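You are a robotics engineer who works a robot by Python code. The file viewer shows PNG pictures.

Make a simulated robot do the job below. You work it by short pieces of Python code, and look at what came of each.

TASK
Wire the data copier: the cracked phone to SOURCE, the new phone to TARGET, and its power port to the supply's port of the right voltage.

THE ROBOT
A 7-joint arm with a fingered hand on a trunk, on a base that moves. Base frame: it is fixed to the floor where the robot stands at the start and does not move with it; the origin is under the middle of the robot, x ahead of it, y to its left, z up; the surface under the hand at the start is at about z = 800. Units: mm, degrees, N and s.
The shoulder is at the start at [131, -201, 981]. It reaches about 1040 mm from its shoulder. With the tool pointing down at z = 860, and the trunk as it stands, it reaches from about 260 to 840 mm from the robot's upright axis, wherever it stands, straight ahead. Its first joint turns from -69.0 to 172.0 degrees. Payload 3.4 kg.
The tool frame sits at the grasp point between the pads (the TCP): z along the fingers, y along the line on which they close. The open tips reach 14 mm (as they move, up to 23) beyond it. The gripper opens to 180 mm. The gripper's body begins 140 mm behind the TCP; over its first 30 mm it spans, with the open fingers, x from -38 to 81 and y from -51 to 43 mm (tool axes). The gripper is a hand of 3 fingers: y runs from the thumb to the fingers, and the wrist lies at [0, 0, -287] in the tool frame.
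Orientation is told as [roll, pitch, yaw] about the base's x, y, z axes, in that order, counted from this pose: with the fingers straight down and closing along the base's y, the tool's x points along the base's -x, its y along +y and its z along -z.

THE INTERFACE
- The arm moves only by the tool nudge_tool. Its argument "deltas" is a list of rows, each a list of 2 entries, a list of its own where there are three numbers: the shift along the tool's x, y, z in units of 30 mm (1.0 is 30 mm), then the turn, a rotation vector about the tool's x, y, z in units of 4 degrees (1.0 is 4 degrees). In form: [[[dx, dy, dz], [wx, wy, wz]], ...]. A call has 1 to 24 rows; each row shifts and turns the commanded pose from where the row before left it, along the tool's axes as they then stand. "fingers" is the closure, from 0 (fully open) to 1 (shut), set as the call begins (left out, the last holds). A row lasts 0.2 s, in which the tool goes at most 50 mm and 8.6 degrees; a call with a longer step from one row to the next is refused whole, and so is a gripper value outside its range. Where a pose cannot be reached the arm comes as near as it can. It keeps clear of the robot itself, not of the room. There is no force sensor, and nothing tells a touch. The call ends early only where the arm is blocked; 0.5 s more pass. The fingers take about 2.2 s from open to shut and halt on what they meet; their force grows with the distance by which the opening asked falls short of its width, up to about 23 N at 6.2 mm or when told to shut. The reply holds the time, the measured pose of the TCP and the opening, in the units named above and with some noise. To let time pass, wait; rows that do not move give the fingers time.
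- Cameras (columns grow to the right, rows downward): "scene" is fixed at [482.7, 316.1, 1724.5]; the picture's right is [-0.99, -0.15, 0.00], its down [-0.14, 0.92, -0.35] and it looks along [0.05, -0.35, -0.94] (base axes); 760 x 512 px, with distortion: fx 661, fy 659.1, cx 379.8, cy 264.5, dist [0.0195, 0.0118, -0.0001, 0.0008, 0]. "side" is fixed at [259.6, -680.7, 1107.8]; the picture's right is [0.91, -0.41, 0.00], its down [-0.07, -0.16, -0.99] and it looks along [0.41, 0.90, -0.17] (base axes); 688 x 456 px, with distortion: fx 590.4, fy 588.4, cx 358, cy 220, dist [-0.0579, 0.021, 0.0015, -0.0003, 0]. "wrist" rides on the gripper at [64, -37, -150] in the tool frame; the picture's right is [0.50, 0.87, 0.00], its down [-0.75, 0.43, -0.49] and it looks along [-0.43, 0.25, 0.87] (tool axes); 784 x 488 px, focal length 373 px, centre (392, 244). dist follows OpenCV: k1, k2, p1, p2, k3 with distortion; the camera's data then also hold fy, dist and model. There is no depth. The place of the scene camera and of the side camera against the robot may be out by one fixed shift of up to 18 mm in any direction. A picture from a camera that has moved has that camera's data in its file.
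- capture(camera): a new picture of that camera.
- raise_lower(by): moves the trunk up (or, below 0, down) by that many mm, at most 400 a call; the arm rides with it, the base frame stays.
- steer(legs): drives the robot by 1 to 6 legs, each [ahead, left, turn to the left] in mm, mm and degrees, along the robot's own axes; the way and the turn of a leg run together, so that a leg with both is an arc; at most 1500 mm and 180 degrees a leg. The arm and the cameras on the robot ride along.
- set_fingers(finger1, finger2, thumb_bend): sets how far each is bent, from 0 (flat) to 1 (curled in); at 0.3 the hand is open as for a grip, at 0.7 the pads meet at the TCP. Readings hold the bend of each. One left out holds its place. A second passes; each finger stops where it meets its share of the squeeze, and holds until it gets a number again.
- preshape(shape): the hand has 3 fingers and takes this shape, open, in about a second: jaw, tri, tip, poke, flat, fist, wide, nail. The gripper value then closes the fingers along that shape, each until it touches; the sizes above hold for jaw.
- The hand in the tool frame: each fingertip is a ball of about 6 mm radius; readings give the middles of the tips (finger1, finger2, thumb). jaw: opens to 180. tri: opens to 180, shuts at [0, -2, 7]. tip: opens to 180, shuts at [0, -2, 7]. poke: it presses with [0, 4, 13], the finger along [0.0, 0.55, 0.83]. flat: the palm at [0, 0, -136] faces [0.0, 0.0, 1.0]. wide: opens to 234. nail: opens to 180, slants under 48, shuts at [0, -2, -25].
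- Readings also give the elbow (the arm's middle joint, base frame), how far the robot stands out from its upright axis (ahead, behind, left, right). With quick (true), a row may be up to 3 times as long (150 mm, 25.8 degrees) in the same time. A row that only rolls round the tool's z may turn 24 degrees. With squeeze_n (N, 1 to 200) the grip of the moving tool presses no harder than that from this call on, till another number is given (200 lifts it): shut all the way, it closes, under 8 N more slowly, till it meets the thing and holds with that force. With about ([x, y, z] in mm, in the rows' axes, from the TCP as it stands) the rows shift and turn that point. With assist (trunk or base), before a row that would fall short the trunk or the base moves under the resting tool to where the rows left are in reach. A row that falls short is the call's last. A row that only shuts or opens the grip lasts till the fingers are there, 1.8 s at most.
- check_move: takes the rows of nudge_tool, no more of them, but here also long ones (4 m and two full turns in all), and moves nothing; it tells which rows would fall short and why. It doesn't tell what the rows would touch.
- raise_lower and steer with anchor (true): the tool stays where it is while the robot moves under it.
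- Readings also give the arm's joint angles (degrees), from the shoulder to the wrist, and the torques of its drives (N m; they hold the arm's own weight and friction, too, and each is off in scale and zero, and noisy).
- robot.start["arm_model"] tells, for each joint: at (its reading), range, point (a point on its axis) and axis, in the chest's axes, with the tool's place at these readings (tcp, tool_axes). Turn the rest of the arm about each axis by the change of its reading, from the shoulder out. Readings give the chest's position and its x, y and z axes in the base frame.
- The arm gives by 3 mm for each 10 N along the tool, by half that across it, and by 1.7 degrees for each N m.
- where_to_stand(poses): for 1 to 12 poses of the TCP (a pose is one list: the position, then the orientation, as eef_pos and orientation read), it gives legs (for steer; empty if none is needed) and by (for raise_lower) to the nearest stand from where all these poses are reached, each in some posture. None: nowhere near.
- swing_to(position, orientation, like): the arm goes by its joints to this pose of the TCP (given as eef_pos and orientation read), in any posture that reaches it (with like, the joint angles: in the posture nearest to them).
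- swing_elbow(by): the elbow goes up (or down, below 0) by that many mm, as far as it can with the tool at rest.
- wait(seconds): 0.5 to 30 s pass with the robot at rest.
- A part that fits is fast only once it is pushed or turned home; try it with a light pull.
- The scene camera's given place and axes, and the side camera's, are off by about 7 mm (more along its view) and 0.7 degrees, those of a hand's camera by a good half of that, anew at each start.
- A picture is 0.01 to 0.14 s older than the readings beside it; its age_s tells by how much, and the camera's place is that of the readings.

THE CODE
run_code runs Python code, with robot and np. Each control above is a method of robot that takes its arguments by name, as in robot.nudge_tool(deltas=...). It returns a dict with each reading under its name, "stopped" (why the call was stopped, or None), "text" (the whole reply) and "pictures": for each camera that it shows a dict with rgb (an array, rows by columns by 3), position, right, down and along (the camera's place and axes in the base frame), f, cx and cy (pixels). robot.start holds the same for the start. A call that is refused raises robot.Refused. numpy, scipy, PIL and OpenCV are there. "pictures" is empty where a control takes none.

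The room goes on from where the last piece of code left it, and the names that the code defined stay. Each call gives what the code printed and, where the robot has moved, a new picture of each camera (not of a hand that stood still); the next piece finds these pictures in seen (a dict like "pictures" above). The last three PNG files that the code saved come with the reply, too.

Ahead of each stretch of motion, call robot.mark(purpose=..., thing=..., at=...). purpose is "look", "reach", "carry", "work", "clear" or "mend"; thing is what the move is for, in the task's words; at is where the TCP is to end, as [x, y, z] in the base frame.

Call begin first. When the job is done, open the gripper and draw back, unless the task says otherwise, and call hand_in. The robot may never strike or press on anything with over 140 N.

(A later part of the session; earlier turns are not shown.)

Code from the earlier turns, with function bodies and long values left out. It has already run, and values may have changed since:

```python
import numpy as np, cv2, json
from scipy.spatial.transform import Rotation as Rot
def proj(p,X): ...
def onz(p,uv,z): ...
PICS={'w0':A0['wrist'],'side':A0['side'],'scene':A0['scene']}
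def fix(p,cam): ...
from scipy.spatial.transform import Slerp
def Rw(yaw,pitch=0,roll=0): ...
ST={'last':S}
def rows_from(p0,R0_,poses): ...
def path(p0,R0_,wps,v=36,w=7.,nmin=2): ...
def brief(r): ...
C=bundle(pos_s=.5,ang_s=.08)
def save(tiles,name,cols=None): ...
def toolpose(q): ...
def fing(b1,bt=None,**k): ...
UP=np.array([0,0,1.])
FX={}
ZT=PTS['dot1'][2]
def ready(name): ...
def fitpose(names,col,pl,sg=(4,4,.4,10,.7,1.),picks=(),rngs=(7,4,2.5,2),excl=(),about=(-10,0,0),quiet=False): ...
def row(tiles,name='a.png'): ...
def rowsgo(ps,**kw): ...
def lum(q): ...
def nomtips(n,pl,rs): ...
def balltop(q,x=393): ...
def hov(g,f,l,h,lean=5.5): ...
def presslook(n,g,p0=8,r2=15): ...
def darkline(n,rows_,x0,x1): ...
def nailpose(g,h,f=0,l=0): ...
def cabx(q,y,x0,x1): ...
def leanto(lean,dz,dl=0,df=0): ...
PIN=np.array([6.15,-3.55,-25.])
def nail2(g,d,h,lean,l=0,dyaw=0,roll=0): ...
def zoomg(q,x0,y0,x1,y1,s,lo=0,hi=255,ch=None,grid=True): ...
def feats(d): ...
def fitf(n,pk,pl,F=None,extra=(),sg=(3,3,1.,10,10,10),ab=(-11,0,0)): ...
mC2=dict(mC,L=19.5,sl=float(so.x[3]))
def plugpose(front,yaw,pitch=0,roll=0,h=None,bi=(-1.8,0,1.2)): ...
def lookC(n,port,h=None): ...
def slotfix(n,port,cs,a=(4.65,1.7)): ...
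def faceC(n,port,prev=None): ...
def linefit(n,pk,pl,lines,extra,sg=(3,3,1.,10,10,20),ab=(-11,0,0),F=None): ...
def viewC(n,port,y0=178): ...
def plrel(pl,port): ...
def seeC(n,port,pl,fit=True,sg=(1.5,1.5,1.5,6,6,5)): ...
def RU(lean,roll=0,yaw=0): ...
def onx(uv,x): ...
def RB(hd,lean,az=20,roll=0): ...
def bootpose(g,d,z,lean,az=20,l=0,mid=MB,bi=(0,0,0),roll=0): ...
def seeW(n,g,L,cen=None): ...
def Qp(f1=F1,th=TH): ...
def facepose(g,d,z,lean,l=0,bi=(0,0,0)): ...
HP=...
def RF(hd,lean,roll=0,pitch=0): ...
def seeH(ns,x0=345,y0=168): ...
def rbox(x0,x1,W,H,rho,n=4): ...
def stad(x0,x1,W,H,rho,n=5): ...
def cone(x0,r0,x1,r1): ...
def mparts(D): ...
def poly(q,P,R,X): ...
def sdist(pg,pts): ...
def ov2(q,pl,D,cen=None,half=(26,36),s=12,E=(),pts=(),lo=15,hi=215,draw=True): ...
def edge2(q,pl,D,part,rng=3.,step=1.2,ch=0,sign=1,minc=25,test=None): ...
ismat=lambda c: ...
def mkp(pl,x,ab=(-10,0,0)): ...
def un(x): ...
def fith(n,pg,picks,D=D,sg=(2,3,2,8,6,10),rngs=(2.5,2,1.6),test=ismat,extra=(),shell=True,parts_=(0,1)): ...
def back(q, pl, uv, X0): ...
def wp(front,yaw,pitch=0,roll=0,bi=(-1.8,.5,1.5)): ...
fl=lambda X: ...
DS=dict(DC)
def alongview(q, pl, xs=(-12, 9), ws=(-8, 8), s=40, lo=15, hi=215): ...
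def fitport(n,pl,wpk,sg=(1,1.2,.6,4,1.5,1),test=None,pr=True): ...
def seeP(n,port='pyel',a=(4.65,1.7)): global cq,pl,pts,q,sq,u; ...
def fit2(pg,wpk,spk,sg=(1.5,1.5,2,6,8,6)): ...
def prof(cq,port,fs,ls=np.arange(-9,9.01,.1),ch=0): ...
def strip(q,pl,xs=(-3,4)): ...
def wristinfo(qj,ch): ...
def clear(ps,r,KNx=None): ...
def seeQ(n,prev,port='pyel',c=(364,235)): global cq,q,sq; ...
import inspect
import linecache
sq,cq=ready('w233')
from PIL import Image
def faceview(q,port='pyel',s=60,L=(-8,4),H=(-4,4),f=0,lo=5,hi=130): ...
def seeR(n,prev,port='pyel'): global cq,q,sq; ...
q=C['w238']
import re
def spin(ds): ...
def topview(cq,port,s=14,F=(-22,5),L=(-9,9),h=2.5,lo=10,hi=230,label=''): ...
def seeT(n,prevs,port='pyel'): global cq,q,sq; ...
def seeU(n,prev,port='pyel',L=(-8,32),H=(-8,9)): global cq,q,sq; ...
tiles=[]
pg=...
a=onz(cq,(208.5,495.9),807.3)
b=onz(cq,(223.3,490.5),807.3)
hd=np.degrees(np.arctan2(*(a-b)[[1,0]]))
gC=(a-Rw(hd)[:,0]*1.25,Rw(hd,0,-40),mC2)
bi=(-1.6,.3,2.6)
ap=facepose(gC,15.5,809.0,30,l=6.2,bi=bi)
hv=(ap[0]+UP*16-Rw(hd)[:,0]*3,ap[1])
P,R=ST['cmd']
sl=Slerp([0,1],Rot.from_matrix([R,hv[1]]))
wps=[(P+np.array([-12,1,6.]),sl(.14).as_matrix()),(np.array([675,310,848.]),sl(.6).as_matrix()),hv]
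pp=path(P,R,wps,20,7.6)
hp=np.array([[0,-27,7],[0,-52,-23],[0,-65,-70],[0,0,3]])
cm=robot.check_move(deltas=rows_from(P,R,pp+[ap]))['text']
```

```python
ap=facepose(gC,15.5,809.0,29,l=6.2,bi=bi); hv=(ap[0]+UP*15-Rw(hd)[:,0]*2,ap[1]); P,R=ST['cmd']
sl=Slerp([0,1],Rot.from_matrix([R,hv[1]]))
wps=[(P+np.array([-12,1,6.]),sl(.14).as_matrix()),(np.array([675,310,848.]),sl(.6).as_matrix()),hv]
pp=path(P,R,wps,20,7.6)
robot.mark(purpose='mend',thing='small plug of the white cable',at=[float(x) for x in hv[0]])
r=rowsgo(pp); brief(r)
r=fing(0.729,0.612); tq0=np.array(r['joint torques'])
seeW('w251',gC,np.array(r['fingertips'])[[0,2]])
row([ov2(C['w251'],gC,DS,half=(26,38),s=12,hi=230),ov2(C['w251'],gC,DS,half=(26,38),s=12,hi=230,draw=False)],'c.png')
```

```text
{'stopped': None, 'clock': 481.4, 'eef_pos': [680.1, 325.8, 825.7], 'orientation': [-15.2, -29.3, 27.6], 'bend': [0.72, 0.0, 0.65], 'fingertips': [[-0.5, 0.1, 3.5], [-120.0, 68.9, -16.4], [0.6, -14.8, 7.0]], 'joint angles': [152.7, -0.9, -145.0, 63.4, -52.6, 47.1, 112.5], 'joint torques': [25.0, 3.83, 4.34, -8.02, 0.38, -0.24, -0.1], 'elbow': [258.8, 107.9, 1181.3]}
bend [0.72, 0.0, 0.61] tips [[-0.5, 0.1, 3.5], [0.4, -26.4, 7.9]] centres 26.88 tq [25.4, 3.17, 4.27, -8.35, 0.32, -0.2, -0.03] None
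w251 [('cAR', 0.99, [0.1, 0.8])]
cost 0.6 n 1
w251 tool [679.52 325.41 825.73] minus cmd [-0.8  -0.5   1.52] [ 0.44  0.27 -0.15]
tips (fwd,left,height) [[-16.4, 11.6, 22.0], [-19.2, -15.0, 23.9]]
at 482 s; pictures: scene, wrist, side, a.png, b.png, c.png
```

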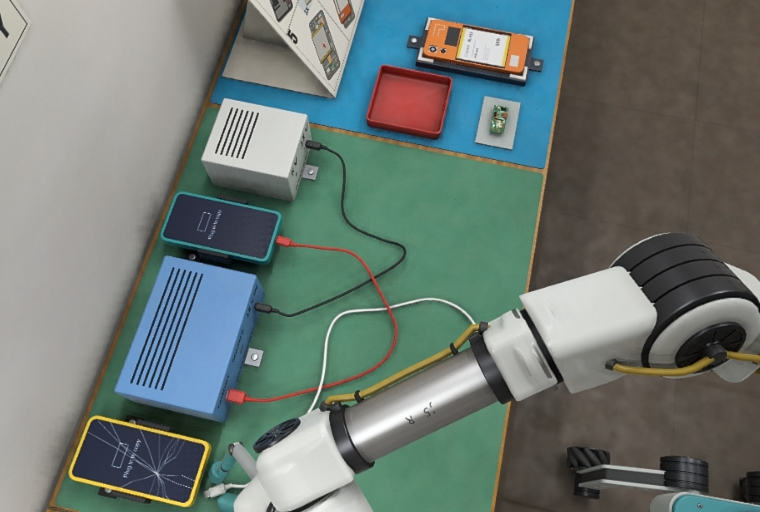

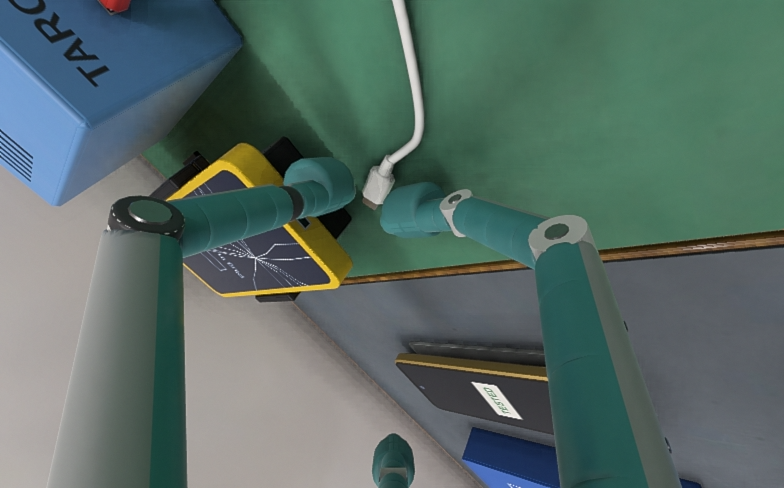

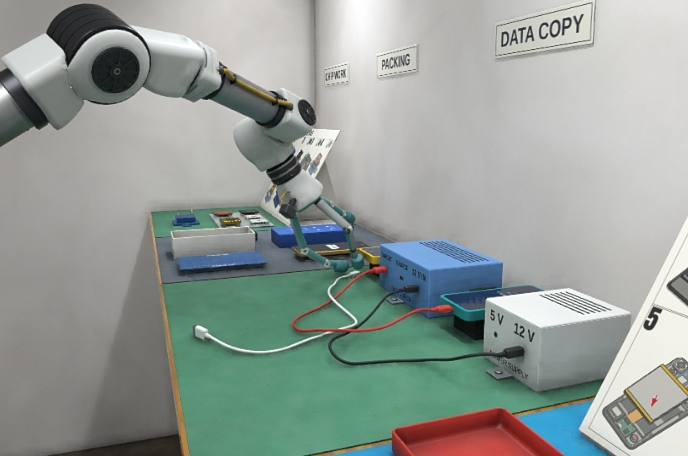

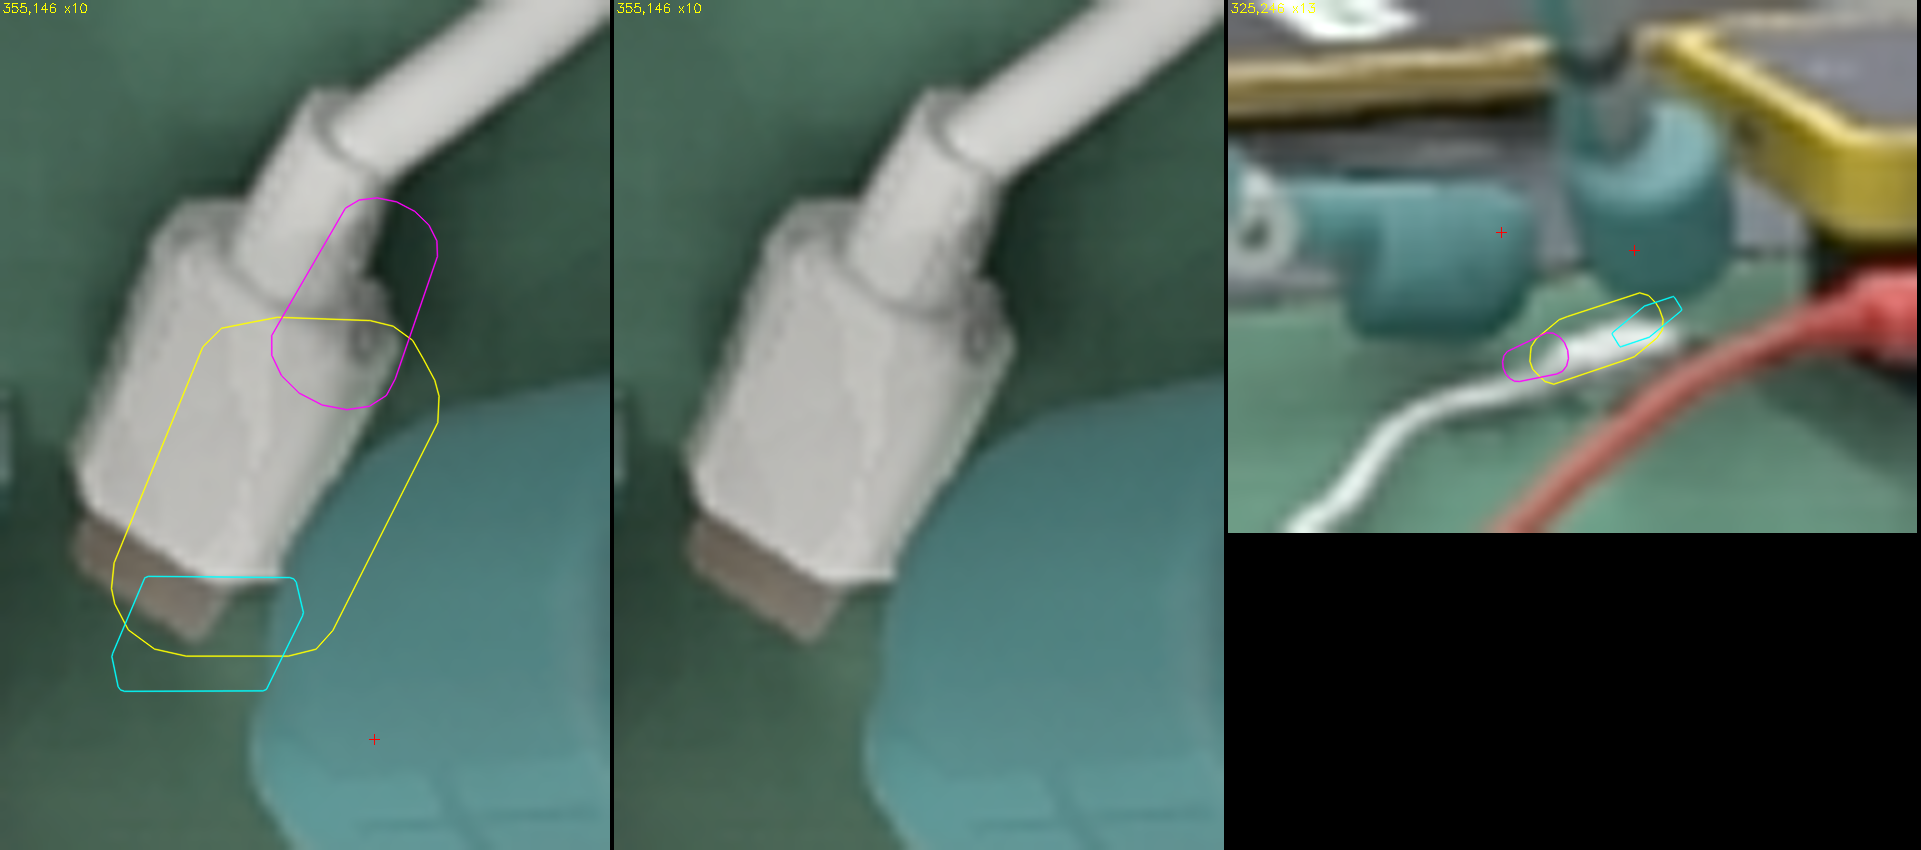

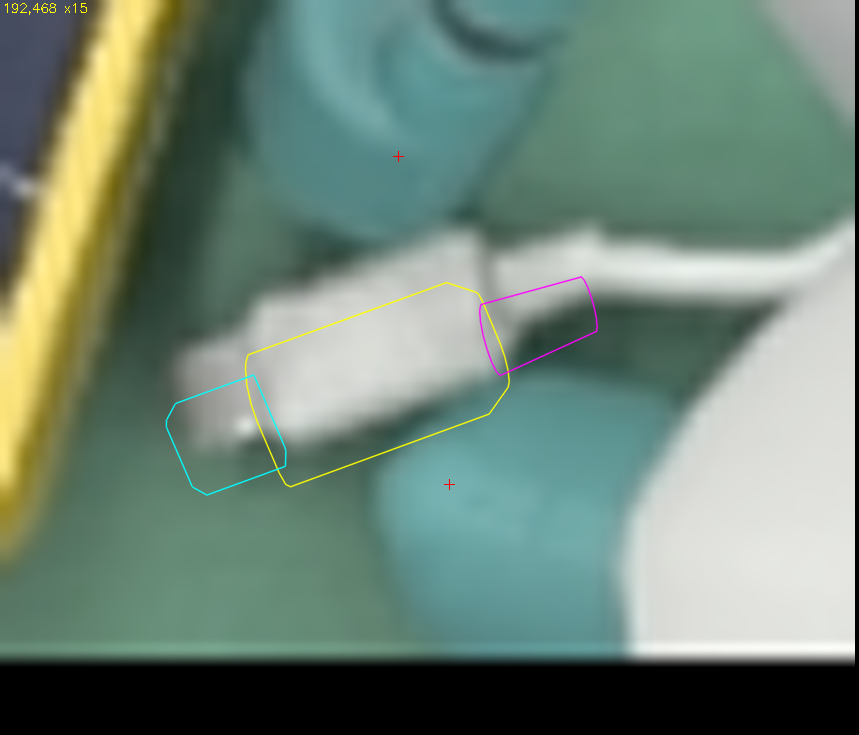

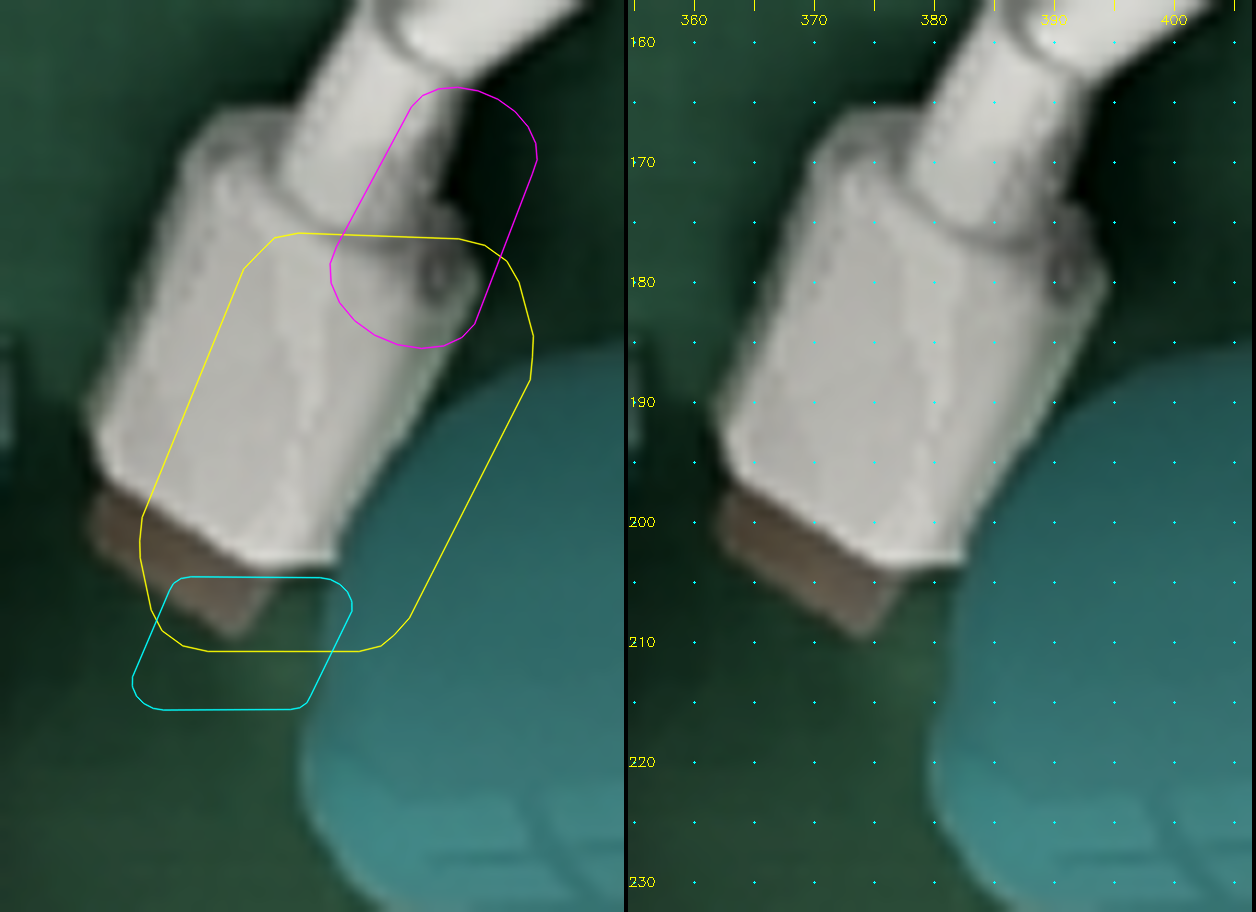

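```python
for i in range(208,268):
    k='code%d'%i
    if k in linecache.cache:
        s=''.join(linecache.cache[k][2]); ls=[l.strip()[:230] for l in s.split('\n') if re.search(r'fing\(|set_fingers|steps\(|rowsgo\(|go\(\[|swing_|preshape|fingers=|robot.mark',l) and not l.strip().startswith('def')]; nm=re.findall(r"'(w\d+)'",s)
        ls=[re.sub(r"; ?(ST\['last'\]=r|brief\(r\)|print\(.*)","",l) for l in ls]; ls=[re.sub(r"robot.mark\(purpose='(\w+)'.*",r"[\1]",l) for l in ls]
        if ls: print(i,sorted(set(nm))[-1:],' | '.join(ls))
q=C['w251']; sq,cq=ready('w251')
g0=(np.array([703.3,319.8,ZT+4.4]),Rw(29),mC2); g1=fitpose([q,cq],'w',g0,sg=(3,3,.3,6,1,3)); print(g1[0],Rot.from_matrix(g1[1]).as_euler('ZYX',degrees=True))
row([ov2(q,g1,DS,half=(26,38),s=12,hi=230),ov2(cq,g1,DS,half=(20,14),s=20,hi=250)],'c.png')
```

```text
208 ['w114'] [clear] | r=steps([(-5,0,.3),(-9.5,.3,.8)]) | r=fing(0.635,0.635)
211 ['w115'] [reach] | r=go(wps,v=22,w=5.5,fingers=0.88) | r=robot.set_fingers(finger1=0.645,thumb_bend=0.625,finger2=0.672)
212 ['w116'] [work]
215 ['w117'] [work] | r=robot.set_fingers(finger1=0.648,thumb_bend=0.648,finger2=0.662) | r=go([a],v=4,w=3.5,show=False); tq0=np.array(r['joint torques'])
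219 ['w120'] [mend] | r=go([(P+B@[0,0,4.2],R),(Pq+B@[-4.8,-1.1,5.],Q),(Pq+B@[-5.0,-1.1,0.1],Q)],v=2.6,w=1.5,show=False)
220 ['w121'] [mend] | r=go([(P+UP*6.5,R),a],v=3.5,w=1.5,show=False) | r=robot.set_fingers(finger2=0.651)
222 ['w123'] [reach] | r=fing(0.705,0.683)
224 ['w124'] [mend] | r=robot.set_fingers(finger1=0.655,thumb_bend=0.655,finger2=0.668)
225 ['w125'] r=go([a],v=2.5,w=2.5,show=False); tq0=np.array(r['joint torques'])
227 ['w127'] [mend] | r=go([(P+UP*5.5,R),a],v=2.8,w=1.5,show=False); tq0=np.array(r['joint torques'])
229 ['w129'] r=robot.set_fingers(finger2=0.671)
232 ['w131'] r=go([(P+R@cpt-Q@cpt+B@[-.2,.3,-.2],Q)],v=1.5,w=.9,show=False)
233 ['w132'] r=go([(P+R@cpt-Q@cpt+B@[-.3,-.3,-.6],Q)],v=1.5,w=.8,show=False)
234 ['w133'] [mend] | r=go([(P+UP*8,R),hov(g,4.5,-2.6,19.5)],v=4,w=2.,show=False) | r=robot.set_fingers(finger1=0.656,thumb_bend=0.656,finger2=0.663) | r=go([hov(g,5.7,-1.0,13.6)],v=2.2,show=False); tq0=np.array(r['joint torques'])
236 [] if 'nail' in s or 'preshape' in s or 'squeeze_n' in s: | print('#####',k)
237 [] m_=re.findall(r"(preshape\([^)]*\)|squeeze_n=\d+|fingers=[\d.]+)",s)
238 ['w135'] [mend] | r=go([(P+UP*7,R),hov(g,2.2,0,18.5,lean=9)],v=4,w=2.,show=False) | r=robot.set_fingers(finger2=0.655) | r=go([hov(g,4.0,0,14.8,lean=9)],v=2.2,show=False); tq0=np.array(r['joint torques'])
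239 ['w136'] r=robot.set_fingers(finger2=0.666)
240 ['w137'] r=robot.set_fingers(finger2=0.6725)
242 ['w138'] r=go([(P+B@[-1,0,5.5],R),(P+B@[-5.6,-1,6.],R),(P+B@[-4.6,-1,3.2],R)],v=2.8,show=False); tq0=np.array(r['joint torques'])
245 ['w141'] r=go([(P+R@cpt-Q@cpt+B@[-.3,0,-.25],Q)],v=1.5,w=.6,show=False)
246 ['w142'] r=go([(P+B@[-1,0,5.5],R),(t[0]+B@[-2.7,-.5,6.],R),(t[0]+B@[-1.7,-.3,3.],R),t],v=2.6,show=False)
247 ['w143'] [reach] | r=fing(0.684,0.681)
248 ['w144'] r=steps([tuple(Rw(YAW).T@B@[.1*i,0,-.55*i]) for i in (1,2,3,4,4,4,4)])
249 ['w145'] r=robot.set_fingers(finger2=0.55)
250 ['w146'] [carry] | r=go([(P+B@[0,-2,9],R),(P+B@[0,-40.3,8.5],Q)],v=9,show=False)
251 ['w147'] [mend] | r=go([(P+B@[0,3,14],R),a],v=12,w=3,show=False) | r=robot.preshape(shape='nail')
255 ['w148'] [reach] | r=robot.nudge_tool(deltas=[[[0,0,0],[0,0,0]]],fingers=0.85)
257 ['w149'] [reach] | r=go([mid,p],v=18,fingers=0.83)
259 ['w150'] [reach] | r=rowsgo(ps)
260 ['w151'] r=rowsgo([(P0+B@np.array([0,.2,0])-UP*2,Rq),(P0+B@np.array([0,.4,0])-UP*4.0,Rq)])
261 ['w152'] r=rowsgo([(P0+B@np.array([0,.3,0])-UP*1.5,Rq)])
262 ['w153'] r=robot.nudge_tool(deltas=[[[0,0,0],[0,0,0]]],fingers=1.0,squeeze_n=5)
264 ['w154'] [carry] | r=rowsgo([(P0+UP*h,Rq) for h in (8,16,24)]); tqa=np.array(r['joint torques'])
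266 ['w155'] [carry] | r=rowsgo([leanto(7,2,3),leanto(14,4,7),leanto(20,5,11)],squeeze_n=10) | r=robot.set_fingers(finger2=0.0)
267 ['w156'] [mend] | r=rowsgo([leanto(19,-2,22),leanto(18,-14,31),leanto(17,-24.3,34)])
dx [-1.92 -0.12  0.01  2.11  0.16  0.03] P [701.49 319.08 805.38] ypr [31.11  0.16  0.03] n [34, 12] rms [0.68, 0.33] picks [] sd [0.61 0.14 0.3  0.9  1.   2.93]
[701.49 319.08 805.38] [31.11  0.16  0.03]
at 482 s; pictures: c.png
```

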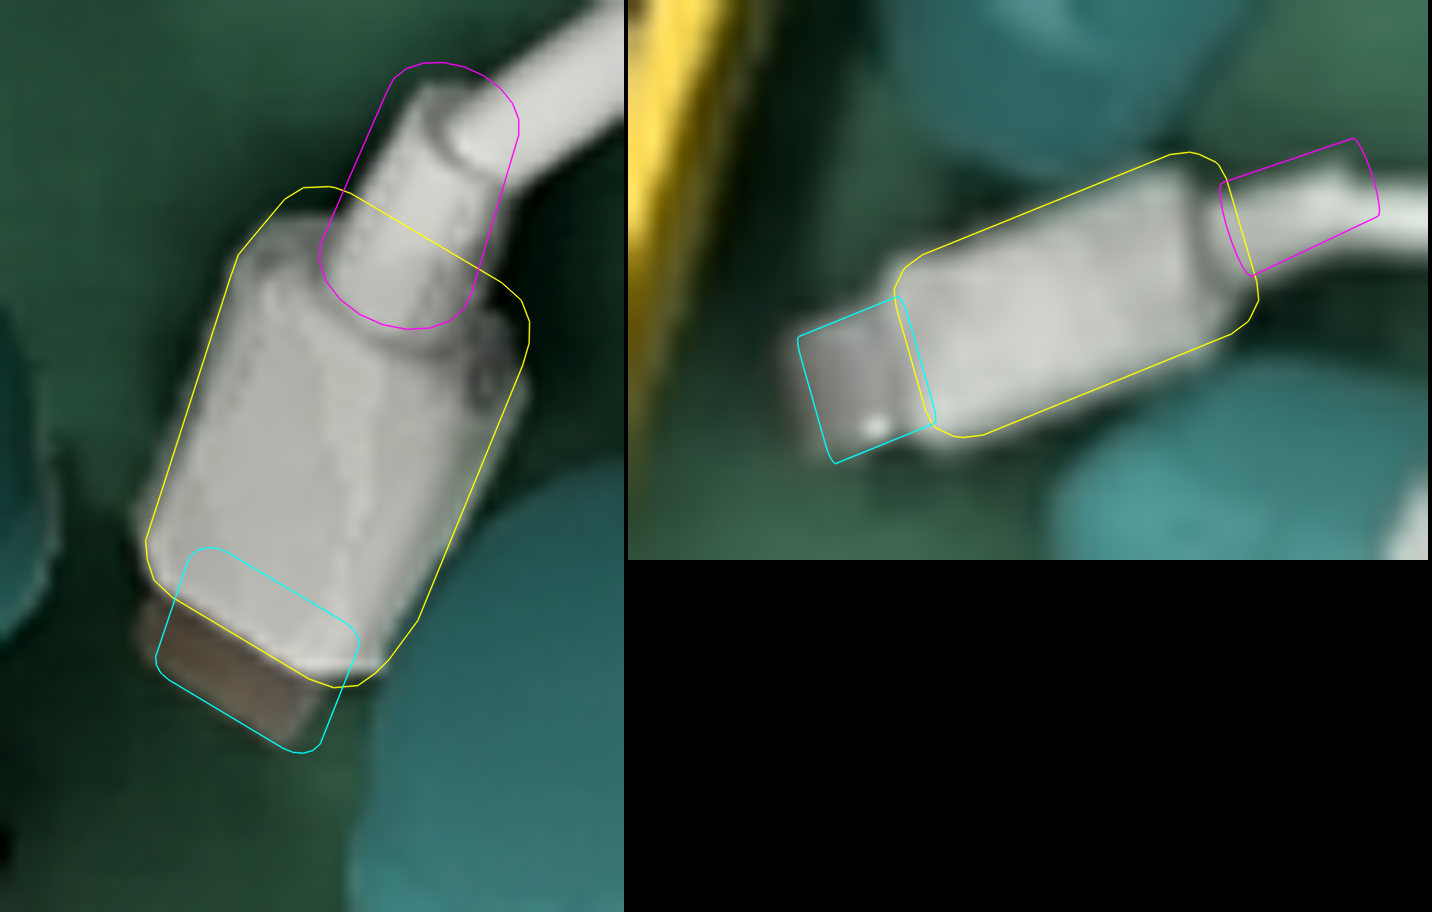

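```python
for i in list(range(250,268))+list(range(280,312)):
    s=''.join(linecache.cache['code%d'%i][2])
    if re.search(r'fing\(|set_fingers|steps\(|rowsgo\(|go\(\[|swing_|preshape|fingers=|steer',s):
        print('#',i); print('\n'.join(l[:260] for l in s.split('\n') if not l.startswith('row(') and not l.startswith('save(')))
for i in range(147,181):
    n='w%d'%i
    if n in C:
        P2,R2=toolpose(C[n]); print(n,P2.round(0).tolist(),Rot.from_matrix(R2@np.diag([-1.,1,-1])@Rw(30)).as_euler('ZYX',degrees=True).round(1).tolist(),PICS[n]['tips'].tolist())
```

```text
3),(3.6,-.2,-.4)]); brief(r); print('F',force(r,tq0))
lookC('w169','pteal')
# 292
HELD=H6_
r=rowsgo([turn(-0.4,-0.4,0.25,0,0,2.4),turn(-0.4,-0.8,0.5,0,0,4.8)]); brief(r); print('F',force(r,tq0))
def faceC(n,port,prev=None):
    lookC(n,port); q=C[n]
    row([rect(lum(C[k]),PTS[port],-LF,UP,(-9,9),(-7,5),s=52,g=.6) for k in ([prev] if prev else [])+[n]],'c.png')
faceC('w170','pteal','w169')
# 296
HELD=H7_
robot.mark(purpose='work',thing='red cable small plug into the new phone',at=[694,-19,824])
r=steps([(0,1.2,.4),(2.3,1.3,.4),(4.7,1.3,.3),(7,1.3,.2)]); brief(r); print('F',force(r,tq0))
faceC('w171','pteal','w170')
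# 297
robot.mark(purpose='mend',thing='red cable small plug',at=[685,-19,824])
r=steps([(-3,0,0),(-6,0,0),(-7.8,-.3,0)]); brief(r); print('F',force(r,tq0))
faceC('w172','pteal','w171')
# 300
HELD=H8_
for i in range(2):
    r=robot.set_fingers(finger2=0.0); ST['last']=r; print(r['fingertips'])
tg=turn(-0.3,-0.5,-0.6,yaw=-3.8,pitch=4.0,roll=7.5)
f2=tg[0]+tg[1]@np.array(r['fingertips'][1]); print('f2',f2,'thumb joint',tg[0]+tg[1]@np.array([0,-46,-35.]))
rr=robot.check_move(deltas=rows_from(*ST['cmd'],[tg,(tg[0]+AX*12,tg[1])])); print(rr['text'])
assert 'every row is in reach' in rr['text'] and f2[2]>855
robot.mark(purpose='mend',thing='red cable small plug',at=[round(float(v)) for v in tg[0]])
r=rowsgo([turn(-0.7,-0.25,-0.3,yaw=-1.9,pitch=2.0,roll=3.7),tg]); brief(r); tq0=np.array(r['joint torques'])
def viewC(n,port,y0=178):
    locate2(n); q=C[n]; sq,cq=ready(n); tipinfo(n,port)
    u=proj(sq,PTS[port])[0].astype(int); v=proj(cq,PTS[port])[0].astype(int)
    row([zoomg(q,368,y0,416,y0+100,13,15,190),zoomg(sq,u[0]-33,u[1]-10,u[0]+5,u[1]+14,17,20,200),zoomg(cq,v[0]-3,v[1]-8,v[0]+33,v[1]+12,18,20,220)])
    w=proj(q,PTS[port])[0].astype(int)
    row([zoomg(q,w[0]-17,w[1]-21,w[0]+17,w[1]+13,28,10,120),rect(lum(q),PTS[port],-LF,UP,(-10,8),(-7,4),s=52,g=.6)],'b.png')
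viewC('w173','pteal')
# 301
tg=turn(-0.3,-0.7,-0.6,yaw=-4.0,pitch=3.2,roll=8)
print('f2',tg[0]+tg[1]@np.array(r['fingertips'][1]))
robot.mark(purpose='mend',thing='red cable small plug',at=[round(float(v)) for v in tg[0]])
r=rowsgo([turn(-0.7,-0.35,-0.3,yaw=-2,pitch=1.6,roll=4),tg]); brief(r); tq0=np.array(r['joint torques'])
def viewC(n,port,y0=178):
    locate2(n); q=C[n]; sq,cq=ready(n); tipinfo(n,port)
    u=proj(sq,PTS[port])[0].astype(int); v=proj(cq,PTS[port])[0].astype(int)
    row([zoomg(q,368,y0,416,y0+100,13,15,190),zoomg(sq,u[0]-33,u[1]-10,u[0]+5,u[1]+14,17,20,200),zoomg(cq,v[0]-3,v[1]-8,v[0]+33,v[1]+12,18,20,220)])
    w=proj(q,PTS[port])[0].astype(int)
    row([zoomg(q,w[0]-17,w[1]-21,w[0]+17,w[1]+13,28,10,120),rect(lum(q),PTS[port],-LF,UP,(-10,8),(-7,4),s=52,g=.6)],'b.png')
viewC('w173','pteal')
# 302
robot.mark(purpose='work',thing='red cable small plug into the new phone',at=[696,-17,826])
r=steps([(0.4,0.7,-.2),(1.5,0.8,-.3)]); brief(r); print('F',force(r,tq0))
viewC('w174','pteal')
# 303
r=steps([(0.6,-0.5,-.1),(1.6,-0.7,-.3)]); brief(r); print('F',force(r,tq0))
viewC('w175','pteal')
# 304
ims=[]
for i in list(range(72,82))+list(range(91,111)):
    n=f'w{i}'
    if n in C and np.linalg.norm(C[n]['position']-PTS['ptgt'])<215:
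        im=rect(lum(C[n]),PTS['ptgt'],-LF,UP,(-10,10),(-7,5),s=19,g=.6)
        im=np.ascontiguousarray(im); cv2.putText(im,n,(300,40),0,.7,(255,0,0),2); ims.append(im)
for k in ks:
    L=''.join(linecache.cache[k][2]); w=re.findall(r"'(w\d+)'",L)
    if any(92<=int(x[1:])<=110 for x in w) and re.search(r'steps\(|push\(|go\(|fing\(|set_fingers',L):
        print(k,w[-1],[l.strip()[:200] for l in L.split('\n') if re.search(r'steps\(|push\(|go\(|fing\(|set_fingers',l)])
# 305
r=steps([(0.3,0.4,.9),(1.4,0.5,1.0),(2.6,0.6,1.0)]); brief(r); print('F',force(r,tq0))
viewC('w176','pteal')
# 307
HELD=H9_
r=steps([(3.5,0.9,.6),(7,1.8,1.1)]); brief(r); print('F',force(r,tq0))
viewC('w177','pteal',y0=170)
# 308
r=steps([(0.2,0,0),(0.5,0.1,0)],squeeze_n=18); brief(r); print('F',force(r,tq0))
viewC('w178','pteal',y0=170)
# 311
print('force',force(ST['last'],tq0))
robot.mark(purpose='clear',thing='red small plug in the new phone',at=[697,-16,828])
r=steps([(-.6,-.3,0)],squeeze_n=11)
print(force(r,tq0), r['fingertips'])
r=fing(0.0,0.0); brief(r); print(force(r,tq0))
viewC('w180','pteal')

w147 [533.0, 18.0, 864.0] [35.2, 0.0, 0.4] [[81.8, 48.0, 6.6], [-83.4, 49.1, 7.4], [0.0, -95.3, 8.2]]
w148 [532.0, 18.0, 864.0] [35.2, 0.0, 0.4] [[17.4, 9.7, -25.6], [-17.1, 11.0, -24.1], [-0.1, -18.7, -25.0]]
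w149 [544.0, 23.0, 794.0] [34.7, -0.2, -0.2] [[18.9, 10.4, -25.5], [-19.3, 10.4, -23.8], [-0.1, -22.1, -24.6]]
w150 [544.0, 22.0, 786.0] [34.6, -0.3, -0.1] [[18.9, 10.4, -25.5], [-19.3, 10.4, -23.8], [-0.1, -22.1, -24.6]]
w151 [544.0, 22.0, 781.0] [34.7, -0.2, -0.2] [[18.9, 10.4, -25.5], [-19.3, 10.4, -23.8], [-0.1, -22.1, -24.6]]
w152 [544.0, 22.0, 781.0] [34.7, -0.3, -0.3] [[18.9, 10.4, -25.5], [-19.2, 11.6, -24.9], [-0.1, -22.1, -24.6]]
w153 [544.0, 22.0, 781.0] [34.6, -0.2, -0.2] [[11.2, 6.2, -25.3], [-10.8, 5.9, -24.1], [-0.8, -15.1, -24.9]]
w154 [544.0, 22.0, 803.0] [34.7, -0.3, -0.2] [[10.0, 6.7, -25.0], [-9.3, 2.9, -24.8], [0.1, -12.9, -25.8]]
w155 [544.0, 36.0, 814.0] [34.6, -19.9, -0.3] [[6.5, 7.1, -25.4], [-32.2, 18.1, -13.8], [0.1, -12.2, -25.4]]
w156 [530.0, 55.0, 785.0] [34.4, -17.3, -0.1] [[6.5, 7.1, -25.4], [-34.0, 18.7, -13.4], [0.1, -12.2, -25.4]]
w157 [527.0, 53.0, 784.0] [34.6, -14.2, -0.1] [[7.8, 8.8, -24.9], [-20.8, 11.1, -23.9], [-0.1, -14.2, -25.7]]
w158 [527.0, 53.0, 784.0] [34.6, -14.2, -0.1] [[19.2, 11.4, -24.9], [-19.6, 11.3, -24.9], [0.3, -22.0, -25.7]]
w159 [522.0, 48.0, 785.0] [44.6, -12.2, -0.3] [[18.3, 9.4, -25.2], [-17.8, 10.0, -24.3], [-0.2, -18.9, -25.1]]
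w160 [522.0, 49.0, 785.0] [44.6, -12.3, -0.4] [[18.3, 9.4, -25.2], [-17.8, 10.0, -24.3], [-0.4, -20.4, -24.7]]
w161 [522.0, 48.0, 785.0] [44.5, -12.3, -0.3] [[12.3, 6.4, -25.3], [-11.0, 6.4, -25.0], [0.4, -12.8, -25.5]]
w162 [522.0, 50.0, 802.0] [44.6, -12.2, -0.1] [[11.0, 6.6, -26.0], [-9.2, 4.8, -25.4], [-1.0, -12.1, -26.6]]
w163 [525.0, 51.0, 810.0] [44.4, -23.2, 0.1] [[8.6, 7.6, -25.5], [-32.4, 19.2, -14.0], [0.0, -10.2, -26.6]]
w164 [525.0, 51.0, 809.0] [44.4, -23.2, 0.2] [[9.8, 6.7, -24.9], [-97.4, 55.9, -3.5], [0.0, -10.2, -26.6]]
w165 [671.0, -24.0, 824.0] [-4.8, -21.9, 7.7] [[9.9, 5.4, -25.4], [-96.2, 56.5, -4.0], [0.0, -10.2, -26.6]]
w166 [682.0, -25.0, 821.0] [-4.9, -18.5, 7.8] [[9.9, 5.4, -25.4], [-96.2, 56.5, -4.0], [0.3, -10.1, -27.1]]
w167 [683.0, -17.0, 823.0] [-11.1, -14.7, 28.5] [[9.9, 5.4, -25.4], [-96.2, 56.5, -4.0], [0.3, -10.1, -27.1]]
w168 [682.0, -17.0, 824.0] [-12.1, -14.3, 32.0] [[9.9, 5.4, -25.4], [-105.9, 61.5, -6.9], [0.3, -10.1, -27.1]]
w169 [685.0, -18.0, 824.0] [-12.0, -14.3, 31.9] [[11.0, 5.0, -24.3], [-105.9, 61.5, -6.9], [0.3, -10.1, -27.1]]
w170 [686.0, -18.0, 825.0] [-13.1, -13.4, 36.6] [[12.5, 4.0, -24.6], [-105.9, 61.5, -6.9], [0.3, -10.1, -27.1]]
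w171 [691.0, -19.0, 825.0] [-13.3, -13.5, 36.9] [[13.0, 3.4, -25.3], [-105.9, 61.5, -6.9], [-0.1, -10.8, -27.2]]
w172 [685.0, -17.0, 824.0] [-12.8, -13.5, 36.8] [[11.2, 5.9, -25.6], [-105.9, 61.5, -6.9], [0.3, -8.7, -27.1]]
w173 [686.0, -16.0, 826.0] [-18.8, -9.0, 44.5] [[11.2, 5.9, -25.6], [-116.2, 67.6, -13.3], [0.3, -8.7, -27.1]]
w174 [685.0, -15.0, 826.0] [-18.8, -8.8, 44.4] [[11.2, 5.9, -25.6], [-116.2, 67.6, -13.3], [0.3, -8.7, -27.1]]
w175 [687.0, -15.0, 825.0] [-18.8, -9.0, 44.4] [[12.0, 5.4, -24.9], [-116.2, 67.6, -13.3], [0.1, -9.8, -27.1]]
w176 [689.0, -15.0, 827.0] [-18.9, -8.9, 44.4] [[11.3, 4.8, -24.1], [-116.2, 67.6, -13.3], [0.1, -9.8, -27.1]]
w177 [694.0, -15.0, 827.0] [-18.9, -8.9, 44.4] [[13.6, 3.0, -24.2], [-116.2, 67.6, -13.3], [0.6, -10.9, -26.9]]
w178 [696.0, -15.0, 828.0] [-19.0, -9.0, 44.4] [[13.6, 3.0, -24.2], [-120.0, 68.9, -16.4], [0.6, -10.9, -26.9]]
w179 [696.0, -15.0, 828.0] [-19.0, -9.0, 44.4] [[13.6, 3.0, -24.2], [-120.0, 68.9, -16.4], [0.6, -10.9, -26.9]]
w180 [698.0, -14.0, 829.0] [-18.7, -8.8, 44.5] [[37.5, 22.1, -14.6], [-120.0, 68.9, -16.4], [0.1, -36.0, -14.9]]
at 482 s; pictures: none, as the robot has not moved
```

```python
def lab(im,t): im=np.ascontiguousarray(im); cv2.putText(im,t,(5,20),0,.7,(255,0,255),2); return im
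save([lab(zoomg(C[n],345,170,445,300,4,15,200,grid=False),n) for n in ('w152','w153','w154','w155','w160','w161','w162','w163','w164','w165','w173','w177')],'a.png',4)
ims=[]
for n in ('w152','w153','w154','w155','w160','w161','w162','w163','w164'):
    s_=fix(FX[n,'side'],'side'); P2,R2=toolpose(C[n]); u=proj(s_,P2+R2@PIN)[0].astype(int); ims.append(lab(zoomg(s_,u[0]-52,u[1]-40,u[0]+52,u[1]+20,6,15,230,grid=False),n))
save(ims,'b.png',3)
Image.fromarray(C['w164']['rgb']).save('c.png')
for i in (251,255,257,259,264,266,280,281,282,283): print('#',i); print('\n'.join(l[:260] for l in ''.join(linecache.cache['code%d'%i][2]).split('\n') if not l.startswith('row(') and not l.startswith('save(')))
```

```text
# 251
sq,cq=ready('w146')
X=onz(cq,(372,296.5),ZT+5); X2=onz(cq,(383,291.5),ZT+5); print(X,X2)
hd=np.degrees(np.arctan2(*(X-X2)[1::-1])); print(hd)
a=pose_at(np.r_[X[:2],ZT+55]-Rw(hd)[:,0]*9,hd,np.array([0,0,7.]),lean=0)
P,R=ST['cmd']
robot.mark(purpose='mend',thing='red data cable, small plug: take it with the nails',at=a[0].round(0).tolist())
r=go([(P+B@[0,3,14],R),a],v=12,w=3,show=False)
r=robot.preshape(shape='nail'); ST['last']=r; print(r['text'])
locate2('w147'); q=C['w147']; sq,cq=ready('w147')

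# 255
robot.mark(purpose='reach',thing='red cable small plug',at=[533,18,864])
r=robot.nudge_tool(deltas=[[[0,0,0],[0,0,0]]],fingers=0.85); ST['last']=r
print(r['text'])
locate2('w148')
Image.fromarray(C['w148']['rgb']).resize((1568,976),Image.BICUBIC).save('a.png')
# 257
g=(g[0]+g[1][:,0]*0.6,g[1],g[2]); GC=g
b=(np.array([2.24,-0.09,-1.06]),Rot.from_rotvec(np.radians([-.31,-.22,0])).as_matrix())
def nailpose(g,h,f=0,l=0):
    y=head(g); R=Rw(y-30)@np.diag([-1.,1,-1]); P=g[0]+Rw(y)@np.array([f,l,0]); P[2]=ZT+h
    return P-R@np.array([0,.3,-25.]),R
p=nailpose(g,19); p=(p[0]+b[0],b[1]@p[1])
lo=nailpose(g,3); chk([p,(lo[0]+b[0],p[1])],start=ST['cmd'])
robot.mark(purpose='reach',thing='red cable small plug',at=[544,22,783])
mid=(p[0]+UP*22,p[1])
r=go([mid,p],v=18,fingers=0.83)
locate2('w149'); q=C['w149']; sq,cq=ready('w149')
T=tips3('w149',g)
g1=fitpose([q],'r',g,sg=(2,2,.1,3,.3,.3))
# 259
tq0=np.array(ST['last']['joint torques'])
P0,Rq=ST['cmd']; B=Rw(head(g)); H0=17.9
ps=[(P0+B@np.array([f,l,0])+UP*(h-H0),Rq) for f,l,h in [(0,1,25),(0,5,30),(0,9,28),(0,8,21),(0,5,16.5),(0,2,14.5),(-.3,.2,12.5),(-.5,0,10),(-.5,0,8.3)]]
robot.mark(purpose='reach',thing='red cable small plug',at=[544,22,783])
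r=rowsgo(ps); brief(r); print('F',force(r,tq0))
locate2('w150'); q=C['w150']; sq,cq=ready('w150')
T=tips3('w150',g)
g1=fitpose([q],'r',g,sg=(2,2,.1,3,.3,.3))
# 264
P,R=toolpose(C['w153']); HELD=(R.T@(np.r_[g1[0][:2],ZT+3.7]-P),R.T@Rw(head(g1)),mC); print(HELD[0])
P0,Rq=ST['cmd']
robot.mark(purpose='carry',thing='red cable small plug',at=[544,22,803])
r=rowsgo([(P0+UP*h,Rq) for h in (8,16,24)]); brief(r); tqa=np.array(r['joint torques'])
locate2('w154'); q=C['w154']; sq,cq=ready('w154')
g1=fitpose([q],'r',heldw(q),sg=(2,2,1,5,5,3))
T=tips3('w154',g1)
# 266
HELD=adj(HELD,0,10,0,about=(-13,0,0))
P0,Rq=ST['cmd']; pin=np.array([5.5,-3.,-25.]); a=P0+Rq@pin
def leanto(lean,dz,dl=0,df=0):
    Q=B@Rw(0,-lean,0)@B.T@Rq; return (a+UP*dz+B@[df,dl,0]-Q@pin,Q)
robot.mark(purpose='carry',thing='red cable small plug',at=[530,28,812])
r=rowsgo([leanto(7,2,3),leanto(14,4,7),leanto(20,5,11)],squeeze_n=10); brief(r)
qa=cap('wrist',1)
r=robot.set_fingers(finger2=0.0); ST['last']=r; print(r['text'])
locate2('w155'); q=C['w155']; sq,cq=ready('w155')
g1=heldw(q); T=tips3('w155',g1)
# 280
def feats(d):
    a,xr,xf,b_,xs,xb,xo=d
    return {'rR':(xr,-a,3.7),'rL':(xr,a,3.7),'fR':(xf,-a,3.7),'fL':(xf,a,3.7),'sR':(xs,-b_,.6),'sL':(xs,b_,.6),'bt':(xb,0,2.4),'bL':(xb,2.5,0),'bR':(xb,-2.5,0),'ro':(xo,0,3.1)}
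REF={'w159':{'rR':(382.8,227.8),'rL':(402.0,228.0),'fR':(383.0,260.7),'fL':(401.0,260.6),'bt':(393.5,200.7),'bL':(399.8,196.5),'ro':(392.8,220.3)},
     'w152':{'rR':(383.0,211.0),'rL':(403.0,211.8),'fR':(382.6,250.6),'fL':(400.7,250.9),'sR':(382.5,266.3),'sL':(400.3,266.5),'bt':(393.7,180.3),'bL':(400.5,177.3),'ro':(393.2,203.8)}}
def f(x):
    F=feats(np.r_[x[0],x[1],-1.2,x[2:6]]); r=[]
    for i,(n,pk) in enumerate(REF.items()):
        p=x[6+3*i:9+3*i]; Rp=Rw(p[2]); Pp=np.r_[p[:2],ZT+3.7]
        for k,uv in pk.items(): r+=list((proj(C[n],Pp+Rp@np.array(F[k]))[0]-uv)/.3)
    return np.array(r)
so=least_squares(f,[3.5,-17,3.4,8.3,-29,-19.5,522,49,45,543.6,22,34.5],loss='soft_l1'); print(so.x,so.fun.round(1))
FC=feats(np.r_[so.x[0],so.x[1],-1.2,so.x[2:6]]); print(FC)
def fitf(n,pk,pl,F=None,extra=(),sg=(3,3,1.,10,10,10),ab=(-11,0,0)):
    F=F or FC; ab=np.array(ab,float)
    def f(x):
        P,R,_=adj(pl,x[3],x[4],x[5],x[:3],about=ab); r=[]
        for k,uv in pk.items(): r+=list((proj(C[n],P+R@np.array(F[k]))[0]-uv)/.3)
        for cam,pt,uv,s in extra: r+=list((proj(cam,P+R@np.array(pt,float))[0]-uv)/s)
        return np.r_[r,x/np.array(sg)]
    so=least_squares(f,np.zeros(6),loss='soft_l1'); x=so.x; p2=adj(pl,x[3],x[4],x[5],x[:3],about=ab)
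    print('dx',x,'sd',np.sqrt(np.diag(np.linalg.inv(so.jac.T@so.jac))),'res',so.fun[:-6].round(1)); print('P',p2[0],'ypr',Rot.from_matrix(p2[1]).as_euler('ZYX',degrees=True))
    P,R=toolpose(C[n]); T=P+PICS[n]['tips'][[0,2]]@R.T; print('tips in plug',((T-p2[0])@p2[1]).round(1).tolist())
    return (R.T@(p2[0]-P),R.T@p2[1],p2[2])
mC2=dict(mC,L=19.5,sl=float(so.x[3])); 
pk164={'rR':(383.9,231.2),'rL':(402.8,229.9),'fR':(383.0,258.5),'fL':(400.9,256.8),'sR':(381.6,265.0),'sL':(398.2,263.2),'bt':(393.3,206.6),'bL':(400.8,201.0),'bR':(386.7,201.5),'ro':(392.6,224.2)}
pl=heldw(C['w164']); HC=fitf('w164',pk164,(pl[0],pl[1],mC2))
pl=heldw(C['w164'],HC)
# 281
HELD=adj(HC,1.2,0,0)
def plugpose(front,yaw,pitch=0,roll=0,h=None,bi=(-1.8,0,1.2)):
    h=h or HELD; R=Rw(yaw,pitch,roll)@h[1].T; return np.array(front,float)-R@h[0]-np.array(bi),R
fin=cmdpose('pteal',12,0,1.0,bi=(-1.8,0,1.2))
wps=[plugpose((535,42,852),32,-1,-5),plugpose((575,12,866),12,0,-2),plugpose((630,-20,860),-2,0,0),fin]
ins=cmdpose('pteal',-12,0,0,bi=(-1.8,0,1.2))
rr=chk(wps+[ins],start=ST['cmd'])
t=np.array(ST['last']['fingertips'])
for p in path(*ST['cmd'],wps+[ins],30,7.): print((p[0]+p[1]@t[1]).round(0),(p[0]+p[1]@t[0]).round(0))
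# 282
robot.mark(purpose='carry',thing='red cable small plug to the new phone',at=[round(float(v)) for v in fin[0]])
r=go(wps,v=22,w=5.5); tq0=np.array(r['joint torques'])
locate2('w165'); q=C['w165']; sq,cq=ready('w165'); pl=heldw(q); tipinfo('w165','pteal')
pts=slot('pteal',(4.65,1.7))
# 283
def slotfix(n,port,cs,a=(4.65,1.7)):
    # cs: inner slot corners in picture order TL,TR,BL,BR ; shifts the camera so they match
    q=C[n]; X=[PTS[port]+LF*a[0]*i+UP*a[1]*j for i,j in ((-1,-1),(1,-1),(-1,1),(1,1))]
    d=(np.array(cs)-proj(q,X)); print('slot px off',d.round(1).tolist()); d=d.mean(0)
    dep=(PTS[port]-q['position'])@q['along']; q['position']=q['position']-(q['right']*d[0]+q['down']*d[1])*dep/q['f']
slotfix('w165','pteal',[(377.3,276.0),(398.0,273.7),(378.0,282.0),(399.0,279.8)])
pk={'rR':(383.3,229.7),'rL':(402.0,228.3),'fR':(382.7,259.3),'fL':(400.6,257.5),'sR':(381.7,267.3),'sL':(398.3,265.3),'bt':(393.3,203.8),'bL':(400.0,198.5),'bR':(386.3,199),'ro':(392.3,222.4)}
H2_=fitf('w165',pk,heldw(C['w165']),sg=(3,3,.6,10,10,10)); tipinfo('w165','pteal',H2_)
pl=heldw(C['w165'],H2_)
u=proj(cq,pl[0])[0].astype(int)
at 482 s; pictures: a.png, b.png, c.png
```

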